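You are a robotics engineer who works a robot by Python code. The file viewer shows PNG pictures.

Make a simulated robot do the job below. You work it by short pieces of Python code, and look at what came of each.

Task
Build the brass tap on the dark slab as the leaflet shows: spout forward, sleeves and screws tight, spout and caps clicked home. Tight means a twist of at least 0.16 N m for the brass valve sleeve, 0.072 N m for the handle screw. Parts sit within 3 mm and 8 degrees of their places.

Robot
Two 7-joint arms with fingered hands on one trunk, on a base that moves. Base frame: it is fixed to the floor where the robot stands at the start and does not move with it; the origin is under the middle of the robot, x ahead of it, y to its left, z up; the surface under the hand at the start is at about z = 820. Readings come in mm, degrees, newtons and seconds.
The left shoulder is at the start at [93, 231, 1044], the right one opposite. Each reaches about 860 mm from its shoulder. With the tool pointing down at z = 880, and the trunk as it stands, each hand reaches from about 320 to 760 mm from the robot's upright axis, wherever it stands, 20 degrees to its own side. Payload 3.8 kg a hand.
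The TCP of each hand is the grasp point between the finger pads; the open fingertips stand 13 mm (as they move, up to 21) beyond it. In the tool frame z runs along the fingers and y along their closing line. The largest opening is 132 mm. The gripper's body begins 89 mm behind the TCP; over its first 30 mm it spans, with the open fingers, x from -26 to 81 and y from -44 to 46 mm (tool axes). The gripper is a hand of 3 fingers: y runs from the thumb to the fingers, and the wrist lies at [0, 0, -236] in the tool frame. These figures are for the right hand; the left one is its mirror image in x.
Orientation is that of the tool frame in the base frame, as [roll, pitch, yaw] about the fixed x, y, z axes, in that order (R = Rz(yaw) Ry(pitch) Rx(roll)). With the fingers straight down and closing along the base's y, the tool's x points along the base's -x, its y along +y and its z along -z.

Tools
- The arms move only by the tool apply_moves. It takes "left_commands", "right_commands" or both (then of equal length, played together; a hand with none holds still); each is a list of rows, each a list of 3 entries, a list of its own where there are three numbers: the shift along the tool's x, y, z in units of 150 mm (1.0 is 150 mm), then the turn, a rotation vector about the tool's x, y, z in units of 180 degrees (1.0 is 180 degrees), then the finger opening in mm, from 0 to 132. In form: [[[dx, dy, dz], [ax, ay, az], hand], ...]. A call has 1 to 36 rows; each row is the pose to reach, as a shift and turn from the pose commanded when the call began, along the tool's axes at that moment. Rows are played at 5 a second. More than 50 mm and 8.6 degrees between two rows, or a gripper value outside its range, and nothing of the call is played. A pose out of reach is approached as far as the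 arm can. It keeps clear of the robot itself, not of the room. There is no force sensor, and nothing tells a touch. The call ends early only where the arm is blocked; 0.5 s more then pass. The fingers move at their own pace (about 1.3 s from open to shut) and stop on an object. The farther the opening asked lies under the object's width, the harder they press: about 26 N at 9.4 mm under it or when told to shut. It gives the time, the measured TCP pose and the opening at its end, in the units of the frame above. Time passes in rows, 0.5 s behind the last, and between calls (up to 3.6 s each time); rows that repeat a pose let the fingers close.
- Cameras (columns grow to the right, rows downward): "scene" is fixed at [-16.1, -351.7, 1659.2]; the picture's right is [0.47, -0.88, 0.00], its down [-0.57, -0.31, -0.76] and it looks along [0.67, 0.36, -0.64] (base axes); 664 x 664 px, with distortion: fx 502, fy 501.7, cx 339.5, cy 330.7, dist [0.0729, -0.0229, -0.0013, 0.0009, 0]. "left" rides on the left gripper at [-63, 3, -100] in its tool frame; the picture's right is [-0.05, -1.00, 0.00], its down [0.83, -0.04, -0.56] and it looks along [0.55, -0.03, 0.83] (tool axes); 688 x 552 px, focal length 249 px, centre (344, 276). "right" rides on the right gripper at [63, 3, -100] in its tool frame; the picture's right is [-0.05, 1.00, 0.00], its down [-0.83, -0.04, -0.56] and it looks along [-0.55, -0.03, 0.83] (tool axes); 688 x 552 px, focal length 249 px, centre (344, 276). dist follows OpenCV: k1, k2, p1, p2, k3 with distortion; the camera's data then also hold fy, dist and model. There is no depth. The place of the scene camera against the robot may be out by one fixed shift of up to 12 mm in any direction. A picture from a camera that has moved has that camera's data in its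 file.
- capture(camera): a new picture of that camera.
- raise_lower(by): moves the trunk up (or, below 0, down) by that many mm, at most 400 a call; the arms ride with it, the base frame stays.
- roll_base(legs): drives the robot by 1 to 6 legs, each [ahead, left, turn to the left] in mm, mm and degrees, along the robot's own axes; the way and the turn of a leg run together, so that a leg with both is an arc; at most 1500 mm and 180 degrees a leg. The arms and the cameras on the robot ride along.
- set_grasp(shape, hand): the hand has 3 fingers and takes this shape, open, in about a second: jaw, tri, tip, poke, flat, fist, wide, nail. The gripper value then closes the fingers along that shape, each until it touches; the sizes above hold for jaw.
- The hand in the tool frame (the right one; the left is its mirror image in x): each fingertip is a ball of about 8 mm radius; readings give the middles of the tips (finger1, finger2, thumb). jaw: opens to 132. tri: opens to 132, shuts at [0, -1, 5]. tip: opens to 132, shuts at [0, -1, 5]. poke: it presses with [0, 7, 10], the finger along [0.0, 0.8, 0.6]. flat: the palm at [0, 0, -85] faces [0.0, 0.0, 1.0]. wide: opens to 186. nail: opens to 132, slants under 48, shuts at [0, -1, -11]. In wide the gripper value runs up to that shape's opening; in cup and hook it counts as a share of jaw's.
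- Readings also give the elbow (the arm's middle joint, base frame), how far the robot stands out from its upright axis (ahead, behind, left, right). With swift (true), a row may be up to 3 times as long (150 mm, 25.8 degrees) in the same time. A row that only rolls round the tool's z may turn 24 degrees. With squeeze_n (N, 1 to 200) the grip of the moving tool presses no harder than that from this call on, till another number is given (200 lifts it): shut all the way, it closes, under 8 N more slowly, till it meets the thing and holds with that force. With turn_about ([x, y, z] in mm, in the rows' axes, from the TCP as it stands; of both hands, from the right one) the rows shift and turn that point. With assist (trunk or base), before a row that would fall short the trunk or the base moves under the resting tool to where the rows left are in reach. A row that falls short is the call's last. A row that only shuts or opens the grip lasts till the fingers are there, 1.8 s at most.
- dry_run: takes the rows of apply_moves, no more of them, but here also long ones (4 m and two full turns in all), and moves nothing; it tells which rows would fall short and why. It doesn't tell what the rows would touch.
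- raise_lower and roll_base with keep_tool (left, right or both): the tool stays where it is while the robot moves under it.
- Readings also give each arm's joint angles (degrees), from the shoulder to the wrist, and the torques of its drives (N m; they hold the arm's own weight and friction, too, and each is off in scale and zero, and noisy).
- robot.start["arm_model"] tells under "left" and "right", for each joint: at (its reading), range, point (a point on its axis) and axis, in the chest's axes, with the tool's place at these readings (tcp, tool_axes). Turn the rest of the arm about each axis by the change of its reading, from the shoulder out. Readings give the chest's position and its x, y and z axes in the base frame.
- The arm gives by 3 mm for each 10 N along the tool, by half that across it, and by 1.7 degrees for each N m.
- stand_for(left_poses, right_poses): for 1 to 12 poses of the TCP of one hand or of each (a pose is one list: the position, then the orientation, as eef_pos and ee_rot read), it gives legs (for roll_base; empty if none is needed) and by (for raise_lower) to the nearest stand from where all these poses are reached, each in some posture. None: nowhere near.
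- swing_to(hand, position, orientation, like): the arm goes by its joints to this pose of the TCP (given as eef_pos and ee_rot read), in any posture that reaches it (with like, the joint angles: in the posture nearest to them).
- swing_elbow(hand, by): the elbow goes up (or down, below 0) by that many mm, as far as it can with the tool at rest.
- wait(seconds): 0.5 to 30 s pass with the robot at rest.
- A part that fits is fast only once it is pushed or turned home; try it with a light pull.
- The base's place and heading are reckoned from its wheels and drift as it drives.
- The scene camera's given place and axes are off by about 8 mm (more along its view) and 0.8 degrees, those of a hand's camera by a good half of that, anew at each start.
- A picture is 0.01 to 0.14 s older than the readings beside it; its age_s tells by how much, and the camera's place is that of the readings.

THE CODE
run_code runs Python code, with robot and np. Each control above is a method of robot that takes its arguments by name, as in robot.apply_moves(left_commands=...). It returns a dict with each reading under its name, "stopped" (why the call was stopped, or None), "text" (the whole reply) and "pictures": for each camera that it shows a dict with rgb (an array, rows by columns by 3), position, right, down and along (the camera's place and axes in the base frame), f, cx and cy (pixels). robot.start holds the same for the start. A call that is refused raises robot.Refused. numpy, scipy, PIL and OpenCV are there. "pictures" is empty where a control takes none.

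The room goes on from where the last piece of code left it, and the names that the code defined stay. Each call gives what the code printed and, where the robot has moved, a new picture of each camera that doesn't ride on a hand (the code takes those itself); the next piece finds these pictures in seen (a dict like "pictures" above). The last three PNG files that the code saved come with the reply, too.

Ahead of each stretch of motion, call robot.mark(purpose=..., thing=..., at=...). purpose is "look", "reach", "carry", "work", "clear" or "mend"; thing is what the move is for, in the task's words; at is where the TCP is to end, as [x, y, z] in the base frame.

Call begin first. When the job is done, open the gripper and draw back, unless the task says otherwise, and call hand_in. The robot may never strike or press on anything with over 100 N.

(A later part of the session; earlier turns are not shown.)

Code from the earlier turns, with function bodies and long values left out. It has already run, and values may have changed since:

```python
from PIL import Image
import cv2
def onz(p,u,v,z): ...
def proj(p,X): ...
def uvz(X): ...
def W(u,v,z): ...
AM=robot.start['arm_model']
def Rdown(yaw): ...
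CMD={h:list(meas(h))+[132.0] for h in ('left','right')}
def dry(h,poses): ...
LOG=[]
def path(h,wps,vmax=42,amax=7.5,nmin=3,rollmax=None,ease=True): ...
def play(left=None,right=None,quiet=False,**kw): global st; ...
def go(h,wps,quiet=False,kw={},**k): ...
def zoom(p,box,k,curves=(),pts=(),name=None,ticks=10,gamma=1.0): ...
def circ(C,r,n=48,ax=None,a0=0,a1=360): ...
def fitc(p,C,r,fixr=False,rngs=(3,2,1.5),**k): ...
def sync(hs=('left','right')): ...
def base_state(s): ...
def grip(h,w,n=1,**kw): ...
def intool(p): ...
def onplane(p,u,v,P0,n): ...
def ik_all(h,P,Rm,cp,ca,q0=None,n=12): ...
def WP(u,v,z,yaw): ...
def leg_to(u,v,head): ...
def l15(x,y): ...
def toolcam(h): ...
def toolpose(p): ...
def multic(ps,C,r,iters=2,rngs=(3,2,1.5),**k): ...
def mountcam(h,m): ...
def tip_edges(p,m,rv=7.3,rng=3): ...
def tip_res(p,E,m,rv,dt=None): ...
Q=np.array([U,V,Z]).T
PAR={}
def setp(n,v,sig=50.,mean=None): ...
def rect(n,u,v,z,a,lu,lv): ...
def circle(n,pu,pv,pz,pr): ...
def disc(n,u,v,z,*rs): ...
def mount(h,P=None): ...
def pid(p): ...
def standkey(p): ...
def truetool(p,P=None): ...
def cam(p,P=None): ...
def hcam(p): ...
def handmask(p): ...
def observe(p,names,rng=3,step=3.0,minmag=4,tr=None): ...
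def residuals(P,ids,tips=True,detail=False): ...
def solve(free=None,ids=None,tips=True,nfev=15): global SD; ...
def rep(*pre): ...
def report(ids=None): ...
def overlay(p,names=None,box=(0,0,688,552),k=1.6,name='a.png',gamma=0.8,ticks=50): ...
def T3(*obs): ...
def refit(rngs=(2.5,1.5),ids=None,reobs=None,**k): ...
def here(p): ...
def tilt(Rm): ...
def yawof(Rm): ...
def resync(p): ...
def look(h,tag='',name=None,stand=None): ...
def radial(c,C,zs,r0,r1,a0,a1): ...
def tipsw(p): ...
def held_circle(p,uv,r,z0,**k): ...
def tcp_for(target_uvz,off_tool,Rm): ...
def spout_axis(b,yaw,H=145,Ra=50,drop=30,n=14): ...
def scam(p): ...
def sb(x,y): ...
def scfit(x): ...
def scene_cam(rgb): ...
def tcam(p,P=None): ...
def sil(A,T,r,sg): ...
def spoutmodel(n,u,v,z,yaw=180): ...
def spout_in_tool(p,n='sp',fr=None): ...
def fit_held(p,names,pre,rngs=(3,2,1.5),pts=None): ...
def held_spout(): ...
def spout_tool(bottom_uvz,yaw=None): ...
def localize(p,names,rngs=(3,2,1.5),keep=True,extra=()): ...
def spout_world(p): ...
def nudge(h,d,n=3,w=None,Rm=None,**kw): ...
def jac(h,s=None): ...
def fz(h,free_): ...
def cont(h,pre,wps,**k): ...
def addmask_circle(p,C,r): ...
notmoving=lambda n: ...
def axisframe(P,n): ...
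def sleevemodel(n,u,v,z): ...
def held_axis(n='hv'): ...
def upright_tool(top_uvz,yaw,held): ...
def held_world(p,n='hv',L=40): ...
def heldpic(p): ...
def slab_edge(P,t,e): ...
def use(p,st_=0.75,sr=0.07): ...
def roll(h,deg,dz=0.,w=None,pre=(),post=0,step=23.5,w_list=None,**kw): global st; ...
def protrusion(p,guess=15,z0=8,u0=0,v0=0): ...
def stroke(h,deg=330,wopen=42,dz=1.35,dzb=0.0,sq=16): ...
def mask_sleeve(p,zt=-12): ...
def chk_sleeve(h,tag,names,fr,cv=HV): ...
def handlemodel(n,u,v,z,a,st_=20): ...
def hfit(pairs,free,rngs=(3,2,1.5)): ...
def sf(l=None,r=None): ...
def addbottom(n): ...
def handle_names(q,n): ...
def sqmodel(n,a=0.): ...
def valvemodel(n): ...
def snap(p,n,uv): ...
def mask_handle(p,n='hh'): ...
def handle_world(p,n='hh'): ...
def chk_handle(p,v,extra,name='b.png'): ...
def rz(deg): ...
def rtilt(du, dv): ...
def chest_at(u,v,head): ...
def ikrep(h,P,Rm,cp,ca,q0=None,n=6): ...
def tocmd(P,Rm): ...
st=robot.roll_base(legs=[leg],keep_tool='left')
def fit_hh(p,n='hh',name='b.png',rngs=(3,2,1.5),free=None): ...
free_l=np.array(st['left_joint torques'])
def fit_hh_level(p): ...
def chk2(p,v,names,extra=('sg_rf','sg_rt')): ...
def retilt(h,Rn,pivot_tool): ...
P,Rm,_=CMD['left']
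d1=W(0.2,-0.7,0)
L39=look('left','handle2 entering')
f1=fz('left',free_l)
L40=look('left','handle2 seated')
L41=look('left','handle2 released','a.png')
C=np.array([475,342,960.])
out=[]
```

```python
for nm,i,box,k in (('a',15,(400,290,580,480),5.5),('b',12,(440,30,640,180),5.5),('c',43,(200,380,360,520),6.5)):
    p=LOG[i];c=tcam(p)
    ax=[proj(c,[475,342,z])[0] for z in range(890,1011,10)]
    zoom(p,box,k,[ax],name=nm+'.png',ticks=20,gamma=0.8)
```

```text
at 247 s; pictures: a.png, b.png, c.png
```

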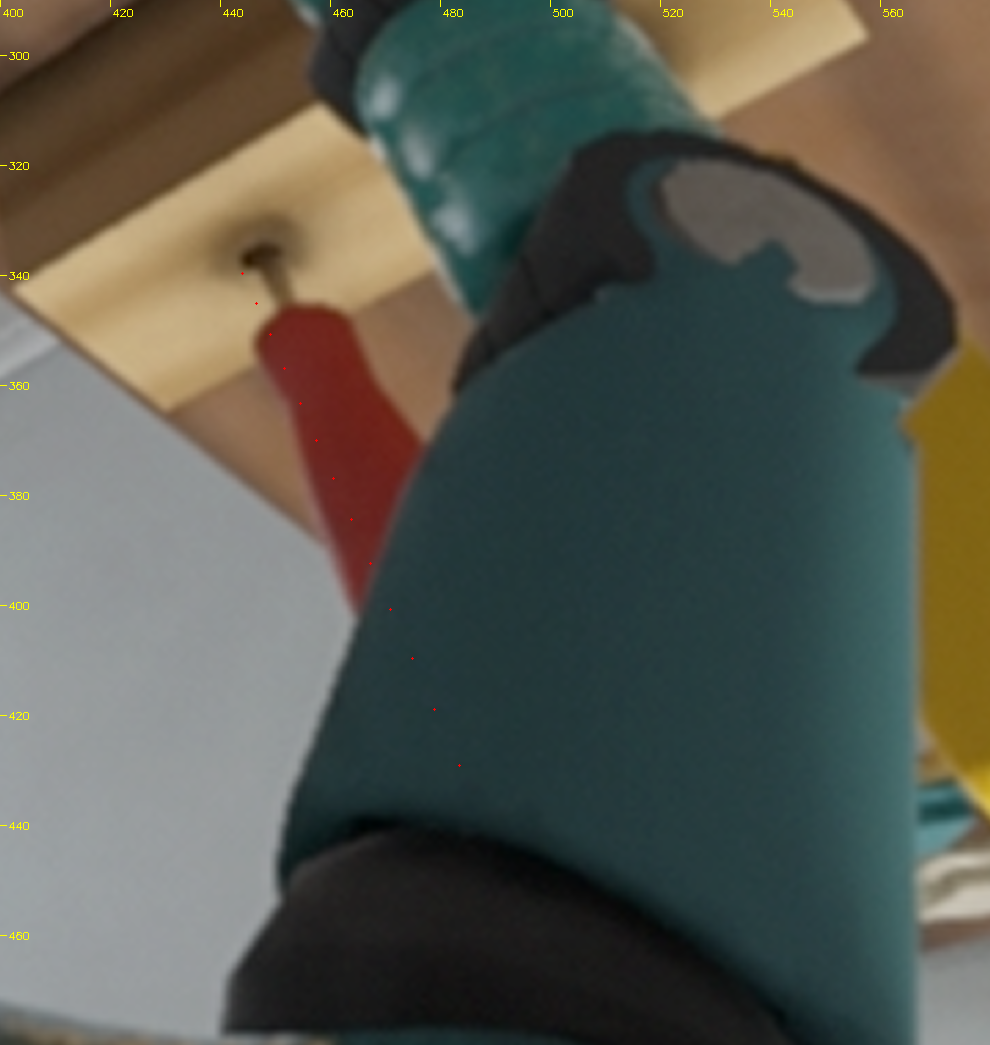

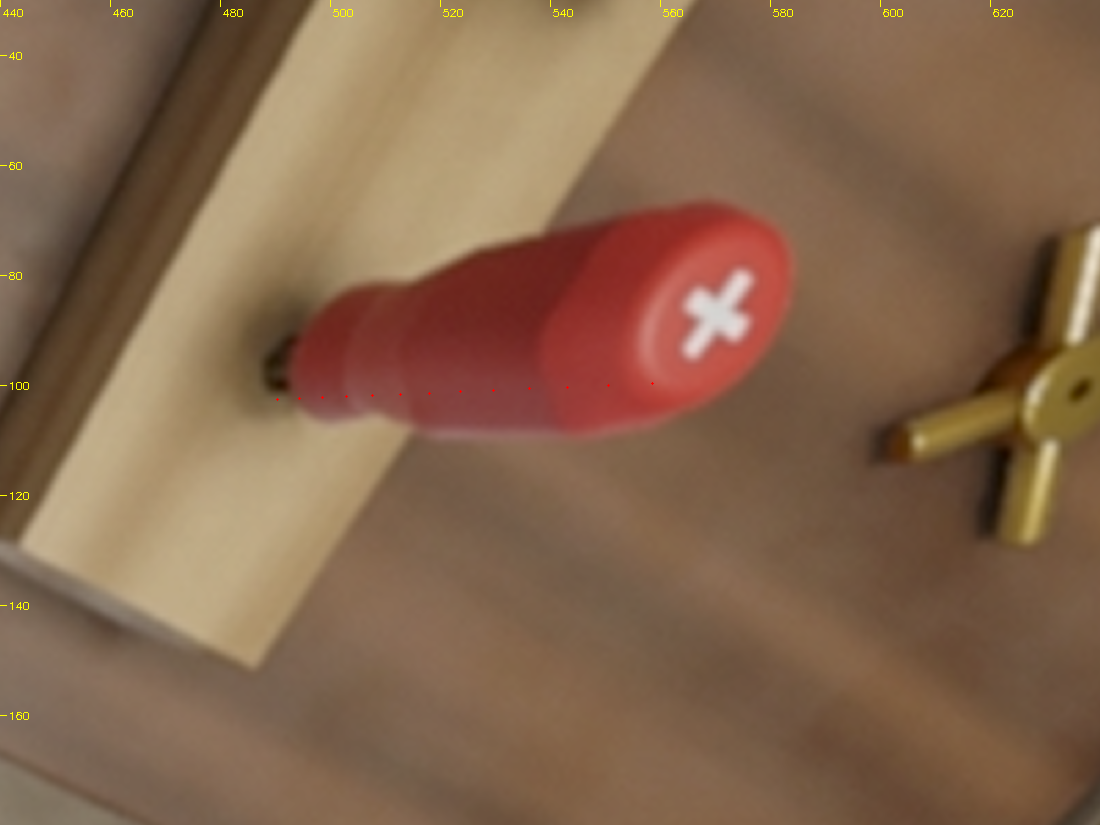

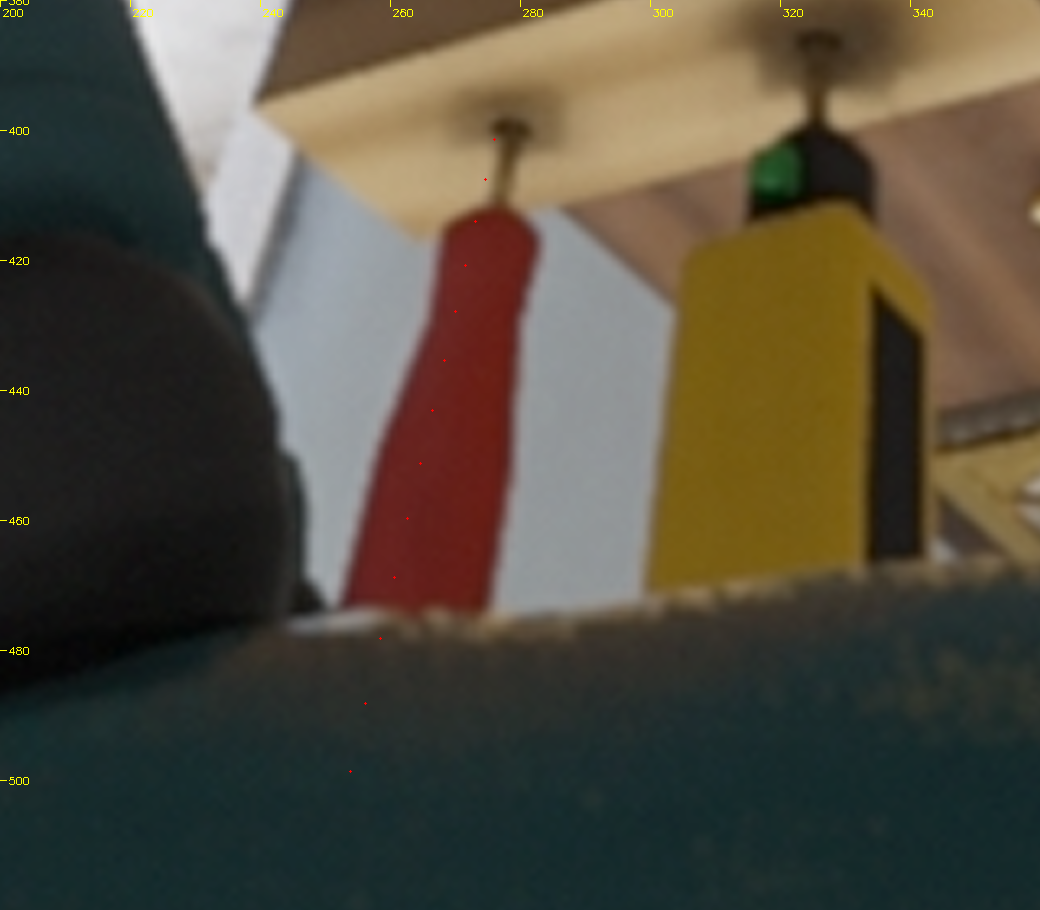

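```python
cp=np.array(st['chest position']);ca=st['chest axes']
q0=np.array(st['left_joint angles'])
for nm,P,yaw in (('driver',(479,345,968),296),('driver up',(479,345,1075),296),('sc1',(575,750,980),10),('sc2',(575,793,980),10),('hot',(714.6,668,1100),10),('cold',(714.4,448,1100),-10),('via',(540,560,1130),330)):
    q0[6]=150
    print(nm,ikrep('left',W(*P),Rdown(yaw),cp,ca,q0,4))
# driver axis from the silhouettes
X=T3((LOG[12],(570.3,87.2)),(LOG[13],tuple(proj(tcam(LOG[13]),[479,345,1010])[0])))
p=LOG[13];uv=proj(tcam(p),[479,345,1005])[0];zoom(p,(uv[0]-50,uv[1]-40,uv[0]+30,uv[1]+30),12,[proj(tcam(p),[[479,345,z] for z in range(890,1011,10)])],name='a.png')
print(onz(tcam(LOG[43]),278.3,399.8,890),onz(tcam(LOG[15]),447.3,336.8,890),onz(tcam(LOG[16]),374.3,407.7,890))
for z in (1000,1010,1020): print(onz(tcam(LOG[12]),570.3,87.2,z))
```

```text
driver [([124, 41, -77, 121, -74, 84, 153], [541, 637, 1228]), ([138, 42, -92, 121, -67, 70, 148], [514, 628, 1294])]
driver up [([134, 44, -70, 113, -60, 92, 147], [517, 640, 1286]), ([144, 46, -82, 113, -54, 83, 141], [488, 643, 1331])]
sc1 [([111, 105, -83, 115, -74, 88, 154], [315, 898, 1220]), ([120, 105, -93, 115, -74, 87, 154], [315, 897, 1224])]
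sc2 [([110, 109, -84, 111, -74, 88, 146], [297, 903, 1220]), ([118, 109, -93, 111, -74, 87, 146], [297, 902, 1221])]
hot [([122, 73, -75, 76, -75, 107, 152], [463, 799, 1242]), ([125, 74, -81, 76, -72, 105, 152], [459, 798, 1251])]
cold [([129, 47, -77, 70, -71, 103, 154], [525, 666, 1258]), ([138, 48, -95, 70, -60, 95, 150], [507, 660, 1297])]
via [([130, 80, -67, 115, -56, 106, 150], [426, 819, 1270]), ([141, 81, -82, 115, -54, 101, 147], [408, 818, 1295])]
[480.85 344.17 890.  ] [481.31 343.65 890.  ] [481.43 344.64 890.  ]
[ 488.41  333.32 1000.  ]
[ 485.12  339.84 1010.  ]
[ 481.83  346.35 1020.  ]
at 247 s; pictures: a.png
```

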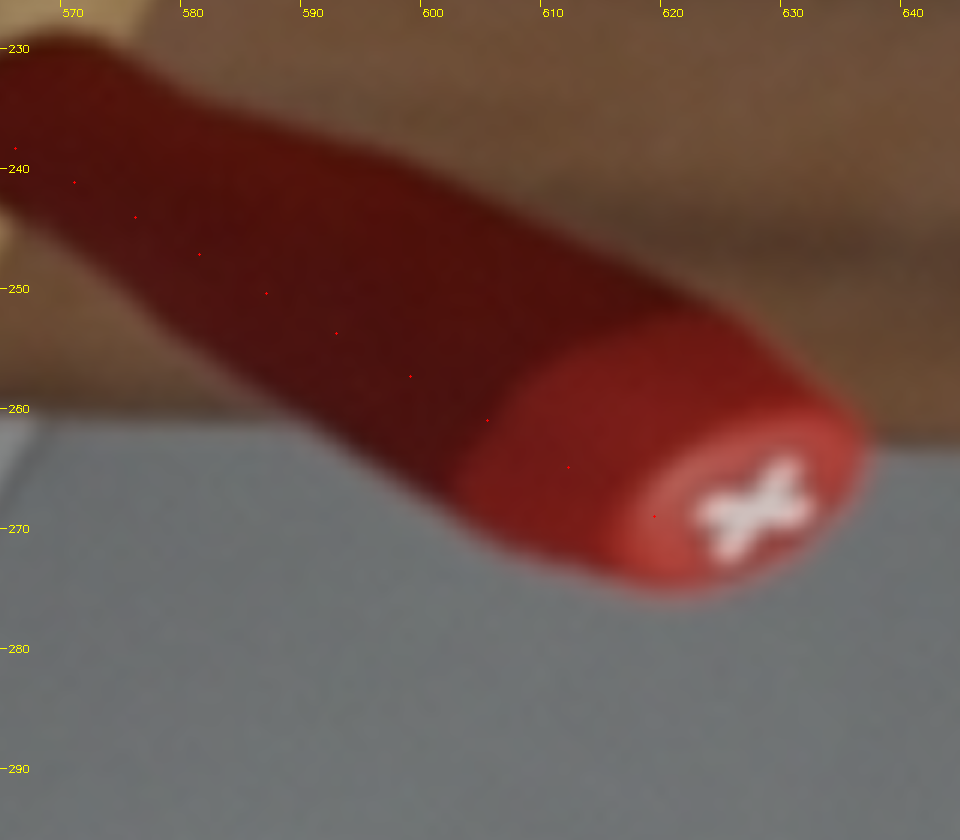

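```python
X=T3((LOG[12],(570.3,87.2)),(LOG[13],(627.8,268.6)));print(X)
def TC(u,v,z,yaw): return tocmd(W(u,v,z),Rdown(yaw))
PL_,RL_,_=CMD['left']
wp=[(PL_+[0,0,30],RL_,58),(PL_+[0,0,62],RL_,58),(*TC(620,700,1045,232),58),(*TC(495,570,1075,265),58),(*TC(478,420,1078,290),58),(*TC(482,347,1058,296),58)]
lp=path('left',wp,vmax=40)
print(len(lp),dry('left',lp))
pts=np.array([uvz(p[0]) for p in lp]);print(pts.round().tolist())
```

```text
(array([ 483.36,  343.42, 1015.89]), [0.2, 0.2])
17 every row is in reach
left fingertips at the last pose, as now bent (base frame): [[529.0, 164.0, 1054.0], [539.0, 142.0, 1054.0], [600.0, 184.0, 1055.0]]
[[713.0, 667.0, 955.0], [713.0, 667.0, 988.0], [707.0, 671.0, 1013.0], [680.0, 684.0, 1027.0], [645.0, 696.0, 1038.0], [615.0, 693.0, 1047.0], [585.0, 675.0, 1056.0], [554.0, 647.0, 1064.0], [525.0, 614.0, 1070.0], [502.0, 580.0, 1074.0], [488.0, 549.0, 1076.0], [481.0, 511.0, 1077.0], [478.0, 470.0, 1078.0], [477.0, 429.0, 1078.0], [477.0, 391.0, 1074.0], [478.0, 360.0, 1064.0], [480.0, 344.0, 1058.0]]
at 247 s; pictures: scene
```

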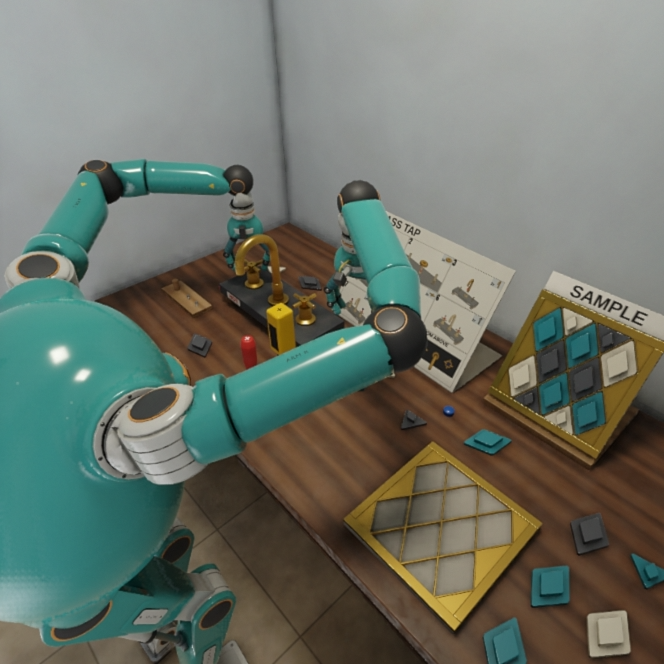

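```python
robot.mark(purpose='reach',thing='red screwdriver',at=[float(x) for x in W(482,344,968)])
play(left=lp)
L42=look('left','above driver','a.png')
R38=look('right','parked 2','b.png')
```

```text
left t 250.8 pos [ 567.1  170.5 1058. ] rot [179.9, 0.1, -64.6] w 57.1 err [1.44 1.63 0.  ] rerr [0.05, 0.13, -0.1] q [143.5, 45.7, -84.6, 114.7, -55.9, 80.3, 141.2] elbow [674.6, 445.2, 1330.3]
above driver # 192 tool uvz [ 481.3   348.72 1056.98] err uvz [ 1.44  4.89 -1.02] tilt [ 0.01 -0.16] yaw 295.94 w 57.1
parked 2 # 193 tool uvz [ 682.77  238.73 1039.86] err uvz [1.99 4.64 0.56] tilt [-0.02 -0.11] yaw 182.7 w 58.8
at 251 s; pictures: scene, a.png, b.png
```

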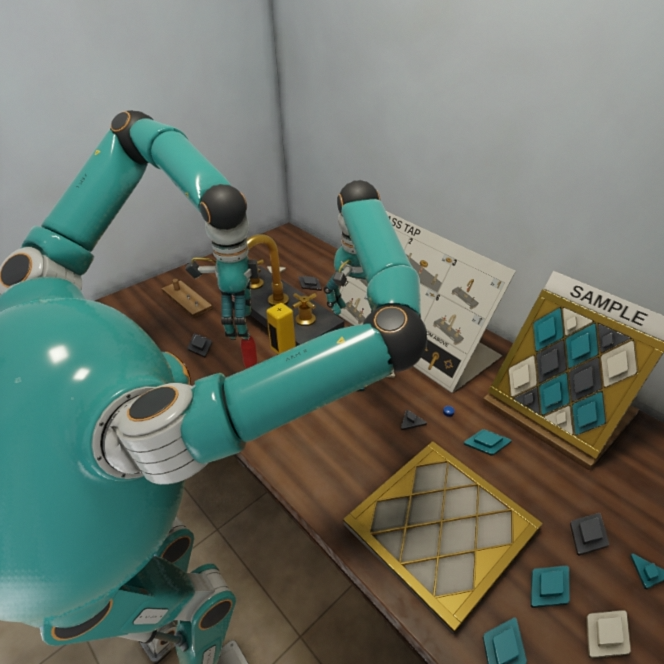

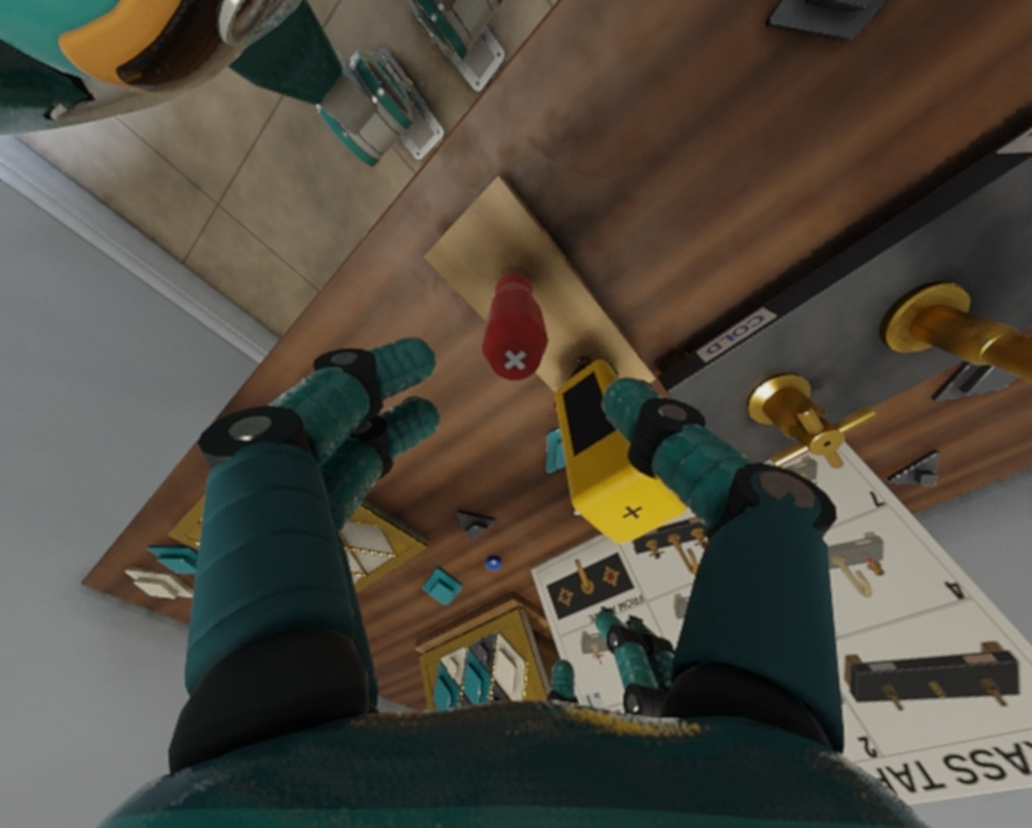

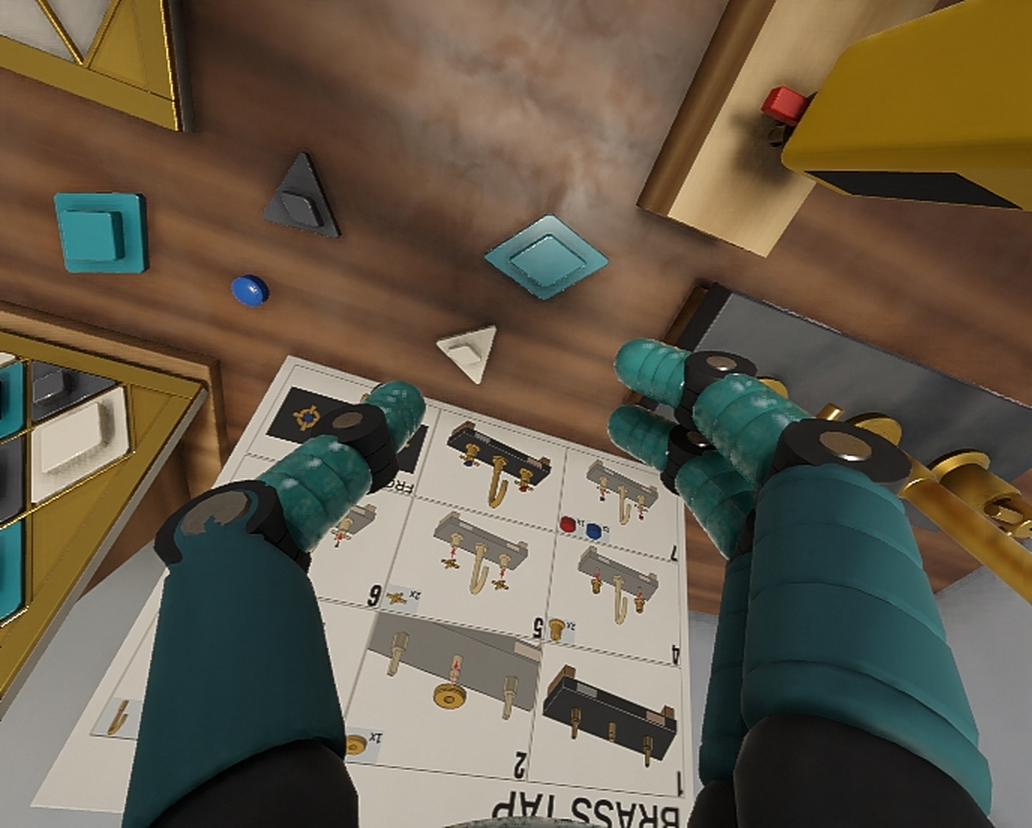

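```python
localize(L42,['block.F','block.L','block.R','slab.F','cold.sf','edge.0'],keep=False)
zoom(L42,(300,170,470,375),6,name='a.png',gamma=0.7)
X=T3((LOG[12],(570.3,87.2)),(LOG[13],(627.8,268.6)),(L42,(343.0,239.6)));print(X)
c=tcam(L42)
for z in (1035,1040,1045): print(z,[onz(c,*l15(*p_),z).round().tolist() for p_ in [(631,512),(575,510),(620,541),(688,513)]])
p=LOG[12];zoom(p,(440,0,688,150),4,name='b.png',gamma=0.8)
```

```text
loc (44.8, 170, 0) [-0.29 -1.47  1.09 -0.08 -0.13 -0.  ] block.F:0.12/0.12(22) block.L:-0.14/0.14(45) block.R:0.11/0.13(25) slab.F:0.04/0.11(39) cold.sf:0.53/0.53(18) edge.0:-0.13/0.14(21)
(array([ 483.55,  343.66, 1016.2 ]), [0.5, 0.1, 0.4])
1035 [[580.0, 337.0, 1035.0], [559.0, 317.0, 1035.0], [595.0, 320.0, 1035.0], [600.0, 358.0, 1035.0]]
1040 [[574.0, 339.0, 1040.0], [554.0, 319.0, 1040.0], [589.0, 323.0, 1040.0], [593.0, 359.0, 1040.0]]
1045 [[568.0, 341.0, 1045.0], [549.0, 322.0, 1045.0], [583.0, 325.0, 1045.0], [587.0, 360.0, 1045.0]]
at 251 s; pictures: a.png, b.png
```

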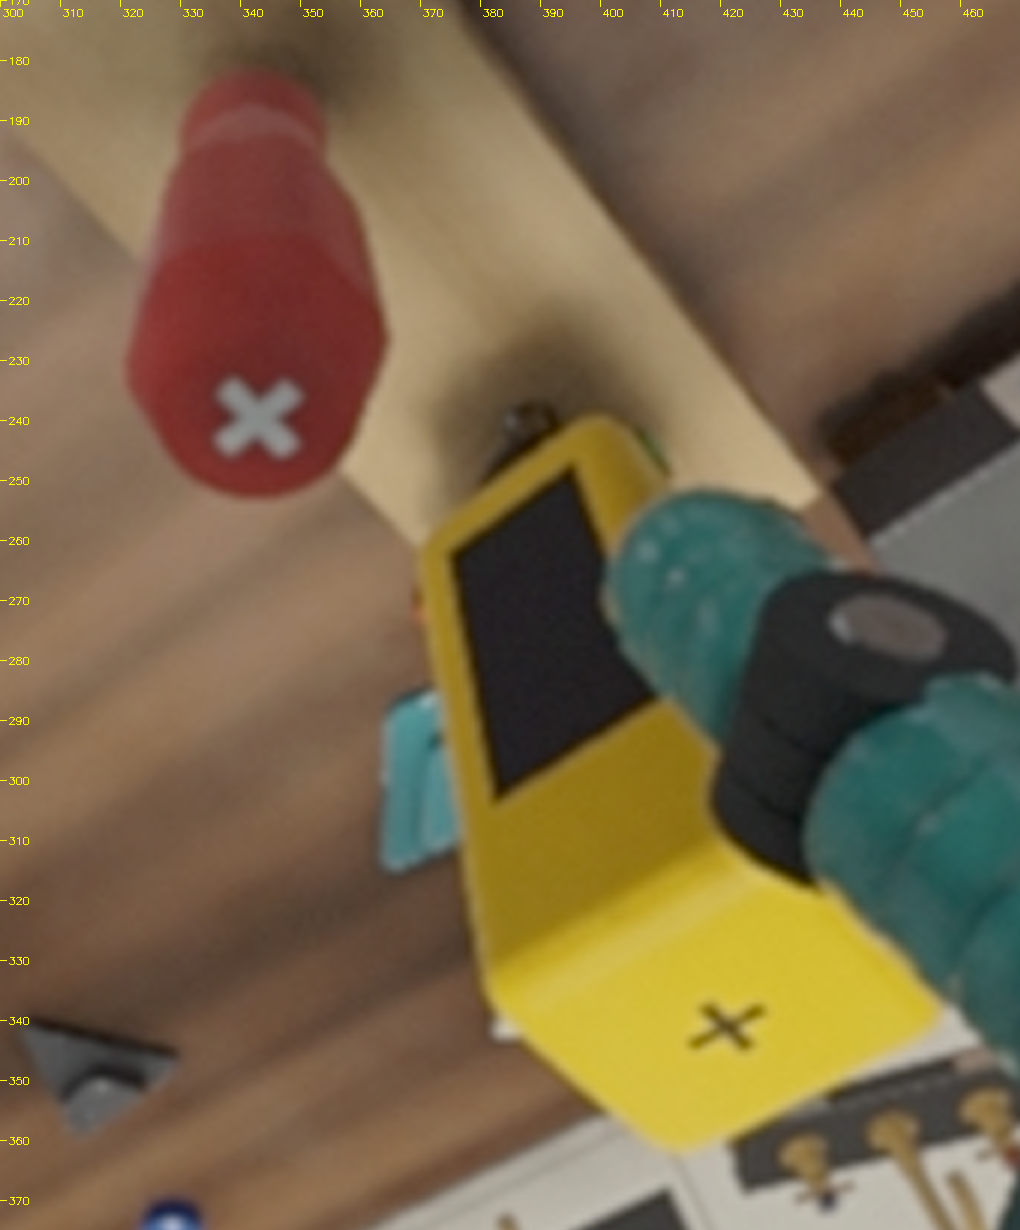

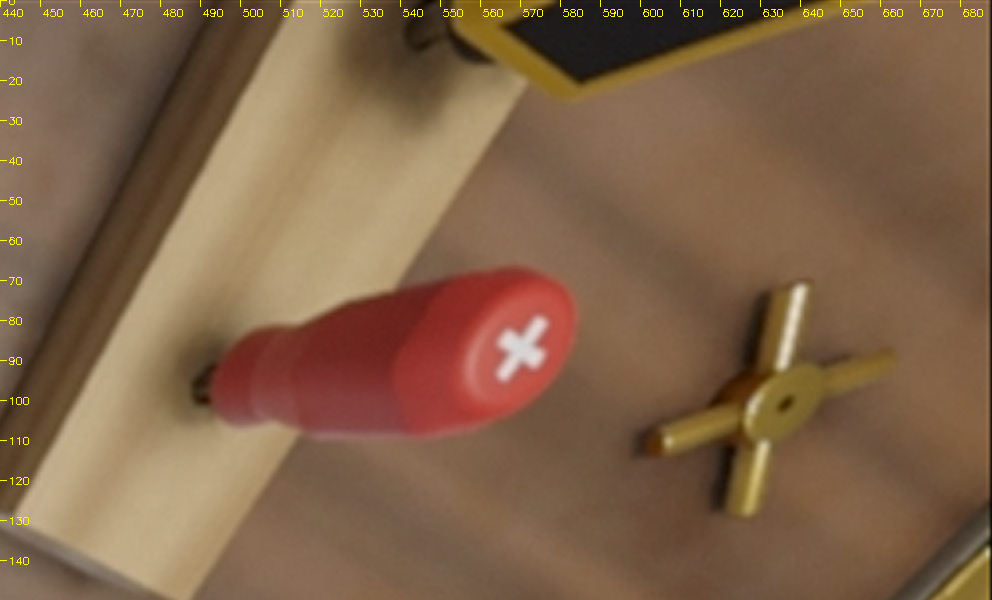

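```python
c=tcam(L42)
for z in (990,996,1002):
    a=onz(c,321,231.5,z);b=onz(c,365,226.5,z);print(z,(a+b)/2,np.linalg.norm(a-b),np.degrees(np.arctan2(*(a-b)[1::-1]))%360)
E=[onz(c,*p_,1016) for p_ in [(337.3,233.8),(349,244.7),(349.2,234.2),(337,244.8)]]
print('cross',np.degrees(np.arctan2(*(E[0]-E[1])[1::-1]))%90,np.degrees(np.arctan2(*(E[2]-E[3])[1::-1]))%90)
a=onz(c,330,192,916);b=onz(c,354.5,192,916);print('knob',(a+b)/2,np.linalg.norm(a-b))
# the screws' recesses
for nm,p,n in (('a',LOG[117],'sc1'),('b',L41,'sc2')):
    pass
ims=[]
for p in (LOG[117],LOG[81],L41):
    row=[]
    for n in ('sc1','sc2'):
        C=np.array([PAR[n+'_u'],PAR[n+'_v'],PAR[n+'_z']]);cc=tcam(p)
        g=np.linspace(-8,8,320);uu,vv=np.meshgrid(g,g);X=np.c_[C[0]-vv.ravel(),C[1]-uu.ravel(),np.full(uu.size,C[2])]
        uv=proj(cc,X).astype(np.float32).reshape(320,320,2)
        row.append(cv2.remap(np.asarray(p['rgb']).astype(np.uint8),uv[...,0],uv[...,1],cv2.INTER_CUBIC))
    ims.append(np.vstack(row))
im=np.hstack(ims).astype(float);Image.fromarray(np.clip(255*(im/160)**0.8,0,255).astype(np.uint8)).save('a.png');rep('sc1','sc2','plate')
```

```text
990 [486.74 341.02 990.  ] 33.173194059343224 234.93185612512696
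996 [484.83 342.73 996.  ] 32.033191952910094 234.931856125127
1002 [ 482.92  344.44 1002.  ] 30.893189846476986 234.93185612512679
cross 2.426913738020943 1.6069896017568084
knob [481.12 345.4  916.  ] 23.989402470462718
sc1 {'_u': '574.73±0.00', '_v': '750.51±0.00', '_z': '843.96±0.00', '_r0': '3.60±0.00'}
sc2 {'_u': '574.80±0.00', '_v': '793.42±0.00', '_z': '845.47±0.00', '_r0': '3.86±0.00'}
plate {'_u': '574.94±0.00', '_v': '808.60±0.00', '_z': '833.24±0.00', '_a': '-0.18±0.00', '_lu': '60.20±0.00', '_lv': '170.52±0.00'}
at 251 s; pictures: a.png
```

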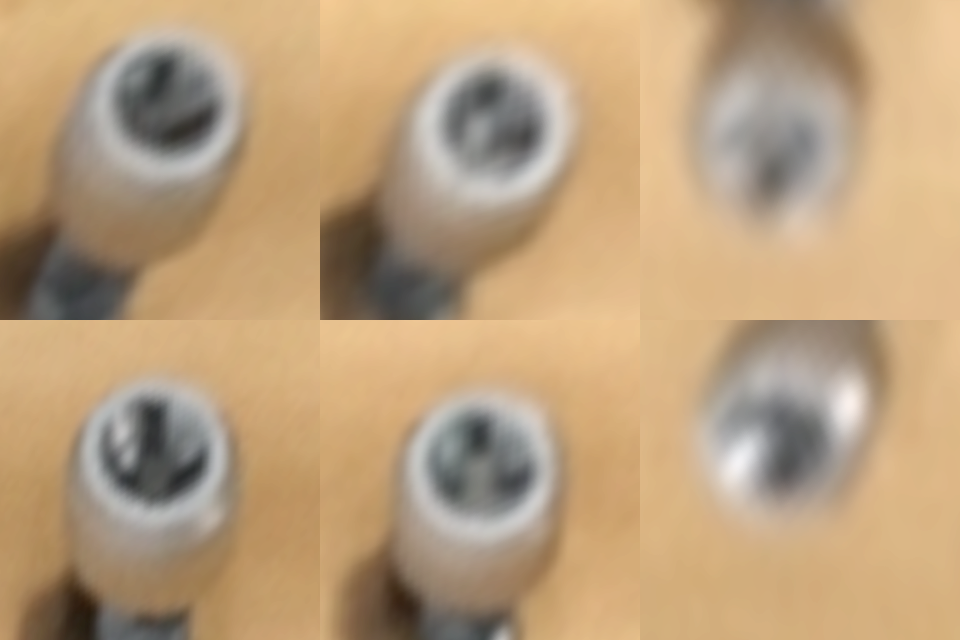

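```python
yawD=305.
yh=np.array([np.cos(np.radians(yawD-71)),np.sin(np.radians(yawD-71)),0])
tipw=np.array([480.5,344.3,835]);gp=np.array([482.7,343.9,966])-2.3*yh
ax=(gp-tipw)/np.linalg.norm(gp-tipw);print(np.degrees(ax[:2]))
Rd=rtilt(*np.degrees(ax[:2]))@Rdown(yawD)
Pg,Rdc=tocmd(Q@(gp+ax*4.5),Rd)
lp=path('left',[(Pg+Q@ax*55,Rdc,58),(Pg,Rdc,52)],vmax=18)
print(len(lp),dry('left',lp).split('\n')[0])
play(left=lp)
L43=look('left','around driver','a.png')
localize(L43,['block.F','block.L','block.R','slab.F','cold.sf','edge.0'],keep=False)
T,Rm=truetool(L43)
for nm,X in (('top',[483.5,343.6,1016]),('grip',[482.7,343.9,966]),('tip',tipw)): print(nm,Rm.T@(Q@np.array(X)-T))
zoom(L43,(240,150,460,420),4,[proj(tcam(L43),circ([483.5,343.6,1016],11,24)),proj(tcam(L43),circ([481.7,344,916],12,24))],name='b.png',gamma=0.7,ticks=20)
```

```text
[1.55 0.64]
6 every row is in reach
left t 252.3 pos [564.3 167.1 970.2] rot [178.8, 0.6, -55.5] w 52.1 err [-3.01  0.08 -0.3 ] rerr [-0.1, -0.35, 0.01] q [138.4, 42.1, -92.7, 119.7, -64.8, 69.0, 154.0] elbow [689.4, 427.8, 1298.6]
around driver # 194 tool uvz [481.99 345.5  970.54] err uvz [-0.04  2.88  0.04] tilt [1.19 0.51] yaw 305.0 w 52.1
loc (41.7, 151, 0) [-1.01 -1.8   0.68 -0.09 -0.1  -0.01] block.F:0.10/0.14(31) block.L:0.01/0.13(37) block.R:-0.08/0.13(19) slab.F:0.10/0.10(24) cold.sf:0.37/0.45(10) edge.0:-0.10/0.12(30)
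top [  1.02  -0.35 -44.81]
grip [ 0.66 -1.07  5.19]
tip [ -0.13  -2.58 136.2 ]
at 252 s; pictures: scene, a.png, b.png
```

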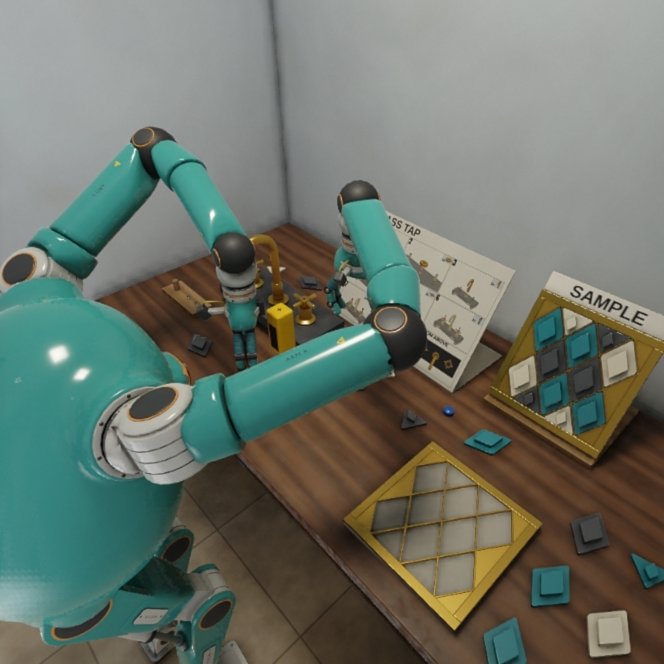

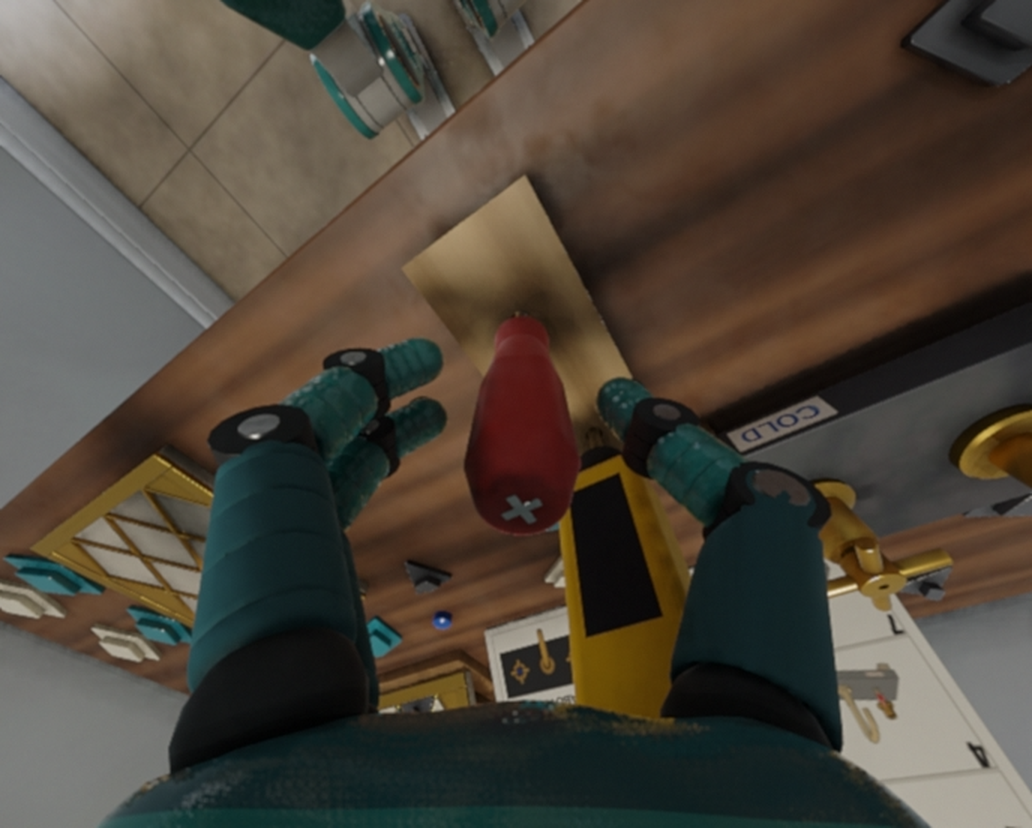

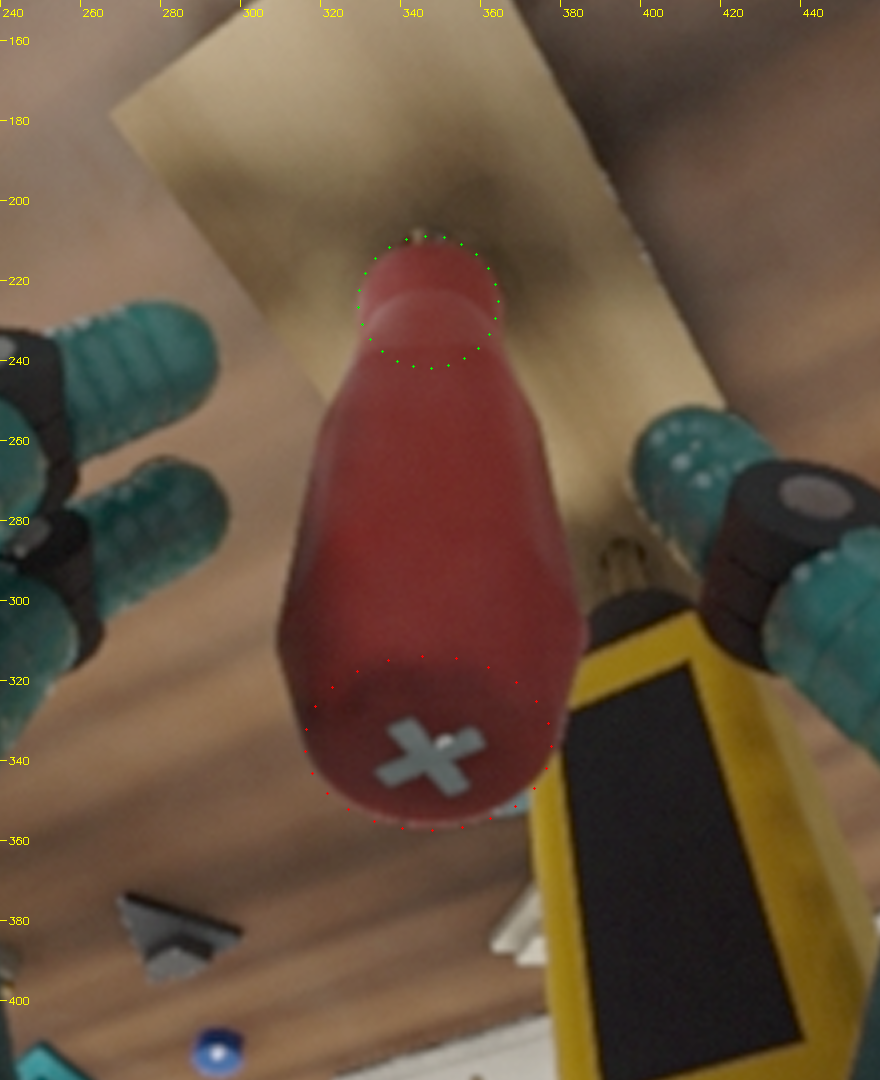

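```python
P,Rm,_=CMD['left'];P1=P+Rm@np.array([0.4,-2.9,0])
play(left=[(P+(P1-P)*0.6,Rm,50),(P1,Rm,48),(P1,Rm,48),(P1,Rm,0)],squeeze_n=200)
print(st['left_fingertips'])
L44=look('left','driver gripped','a.png')
zoom(L44,(240,150,460,420),4,name='b.png',gamma=0.7,ticks=20)
```

```text
left t 254.5 pos [568.3 167.5 971.4] rot [178.8, 0.5, -55.5] w 20.6 err [-1.63 -0.84  0.98] rerr [-0.18, -0.4, 0.01] q [138.2, 42.5, -92.8, 119.5, -65.0, 69.2, 153.4] elbow [688.8, 427.7, 1297.4]
[[-12.2, 18.8, 4.8], [13.0, 16.7, 5.3], [-0.4, -18.7, 4.1]]
driver gripped # 195 tool uvz [484.8  347.55 969.92] err uvz [ 0.72  2.83 -0.5 ] tilt [1.23 0.54] yaw 305.02 w 20.6
at 254 s; pictures: scene, a.png, b.png
```

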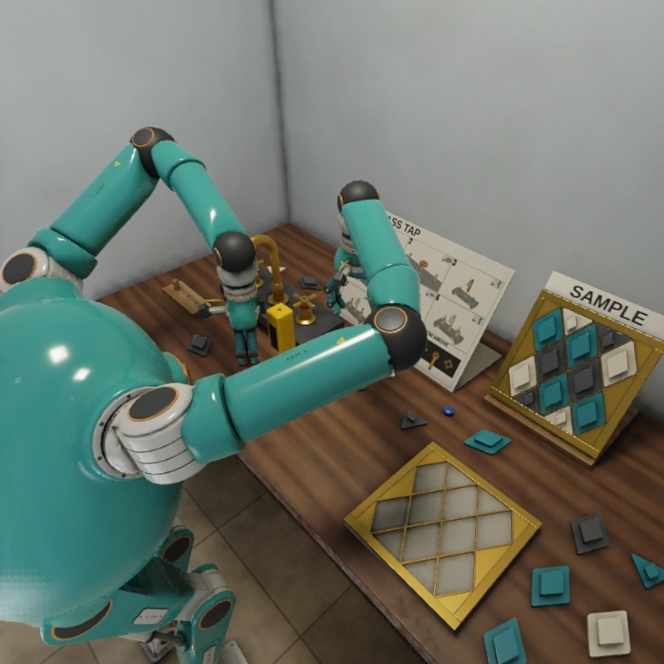

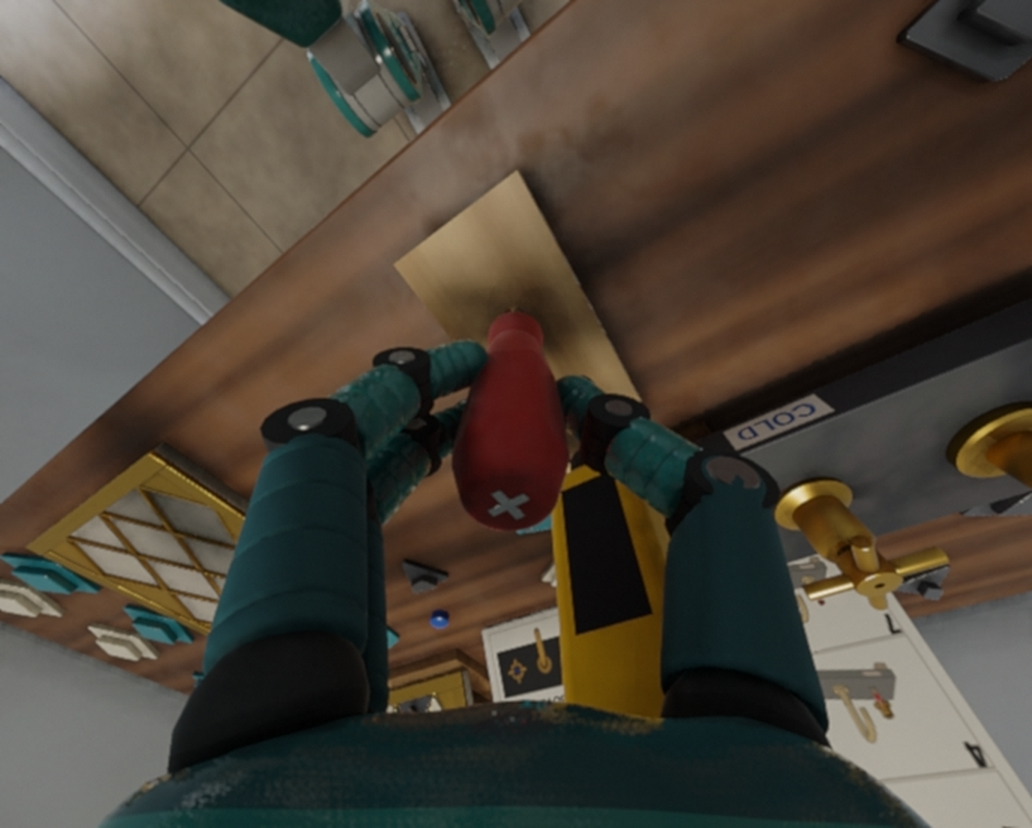

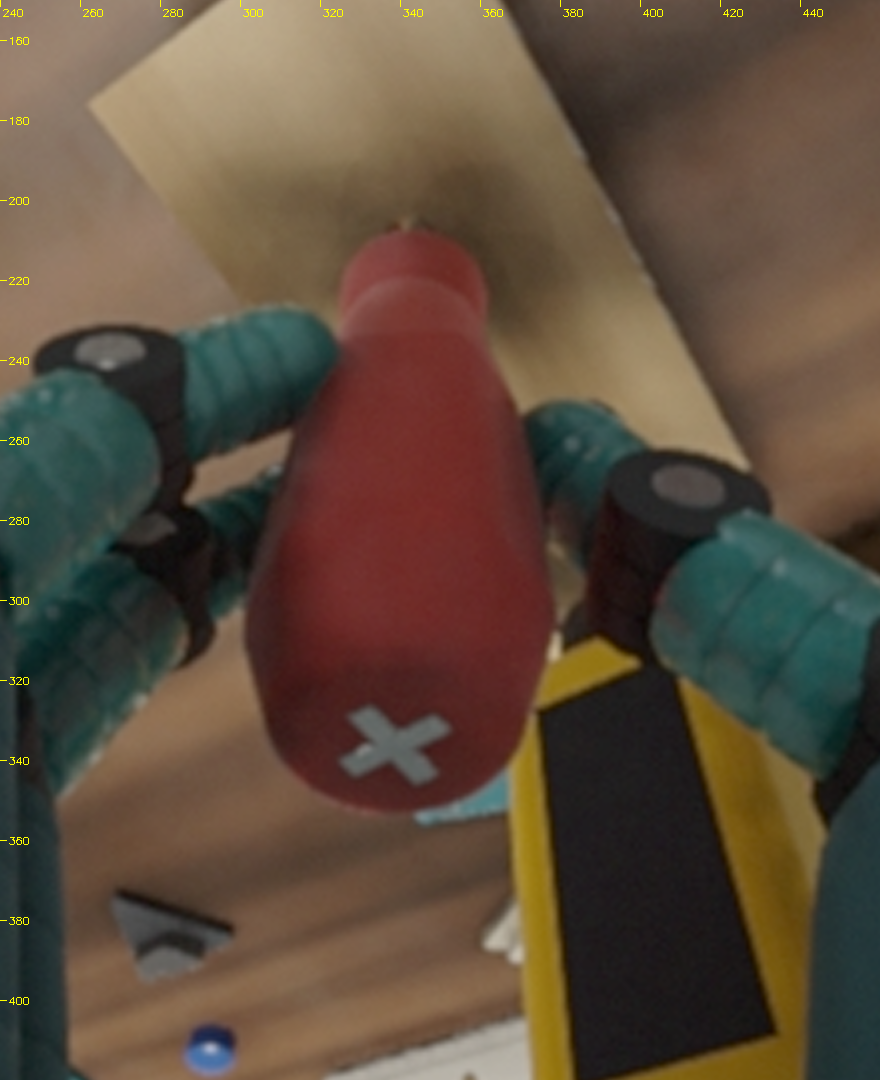

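```python
DRV_GRIP=(CMD['left'][0].copy(),CMD['left'][1].copy())
robot.mark(purpose='carry',thing='red screwdriver to the first screw',at=[float(x) for x in W(574.7,750.5,980)])
P,Rm,_=CMD['left']
go('left',[(P+W(0.5,0,45),Rm,0),(P+W(1,0,88),Rm,0)],vmax=18)
print(st['left_fingertips'])
L45=look('left','driver out','a.png')
zoom(L45,(300,150,390,250),10,name='b.png',gamma=0.7,ticks=10)
```

```text
left t 256.1 pos [ 569.6  169.2 1060.4] rot [178.8, 0.5, -55.5] w 20.3 err [-1.28  1.19  1.98] rerr [-0.18, -0.4, 0.01] q [144.1, 46.3, -85.9, 113.7, -54.4, 79.3, 148.1] elbow [672.1, 449.3, 1331.7]
[[-12.2, 18.8, 4.8], [13.0, 16.7, 5.3], [-0.3, -17.0, 3.2]]
driver out # 196 tool uvz [ 485.02  347.6  1058.71] err uvz [-0.05  2.88  0.29] tilt [1.26 0.56] yaw 305.01 w 20.3
at 256 s; pictures: scene, a.png, b.png
```

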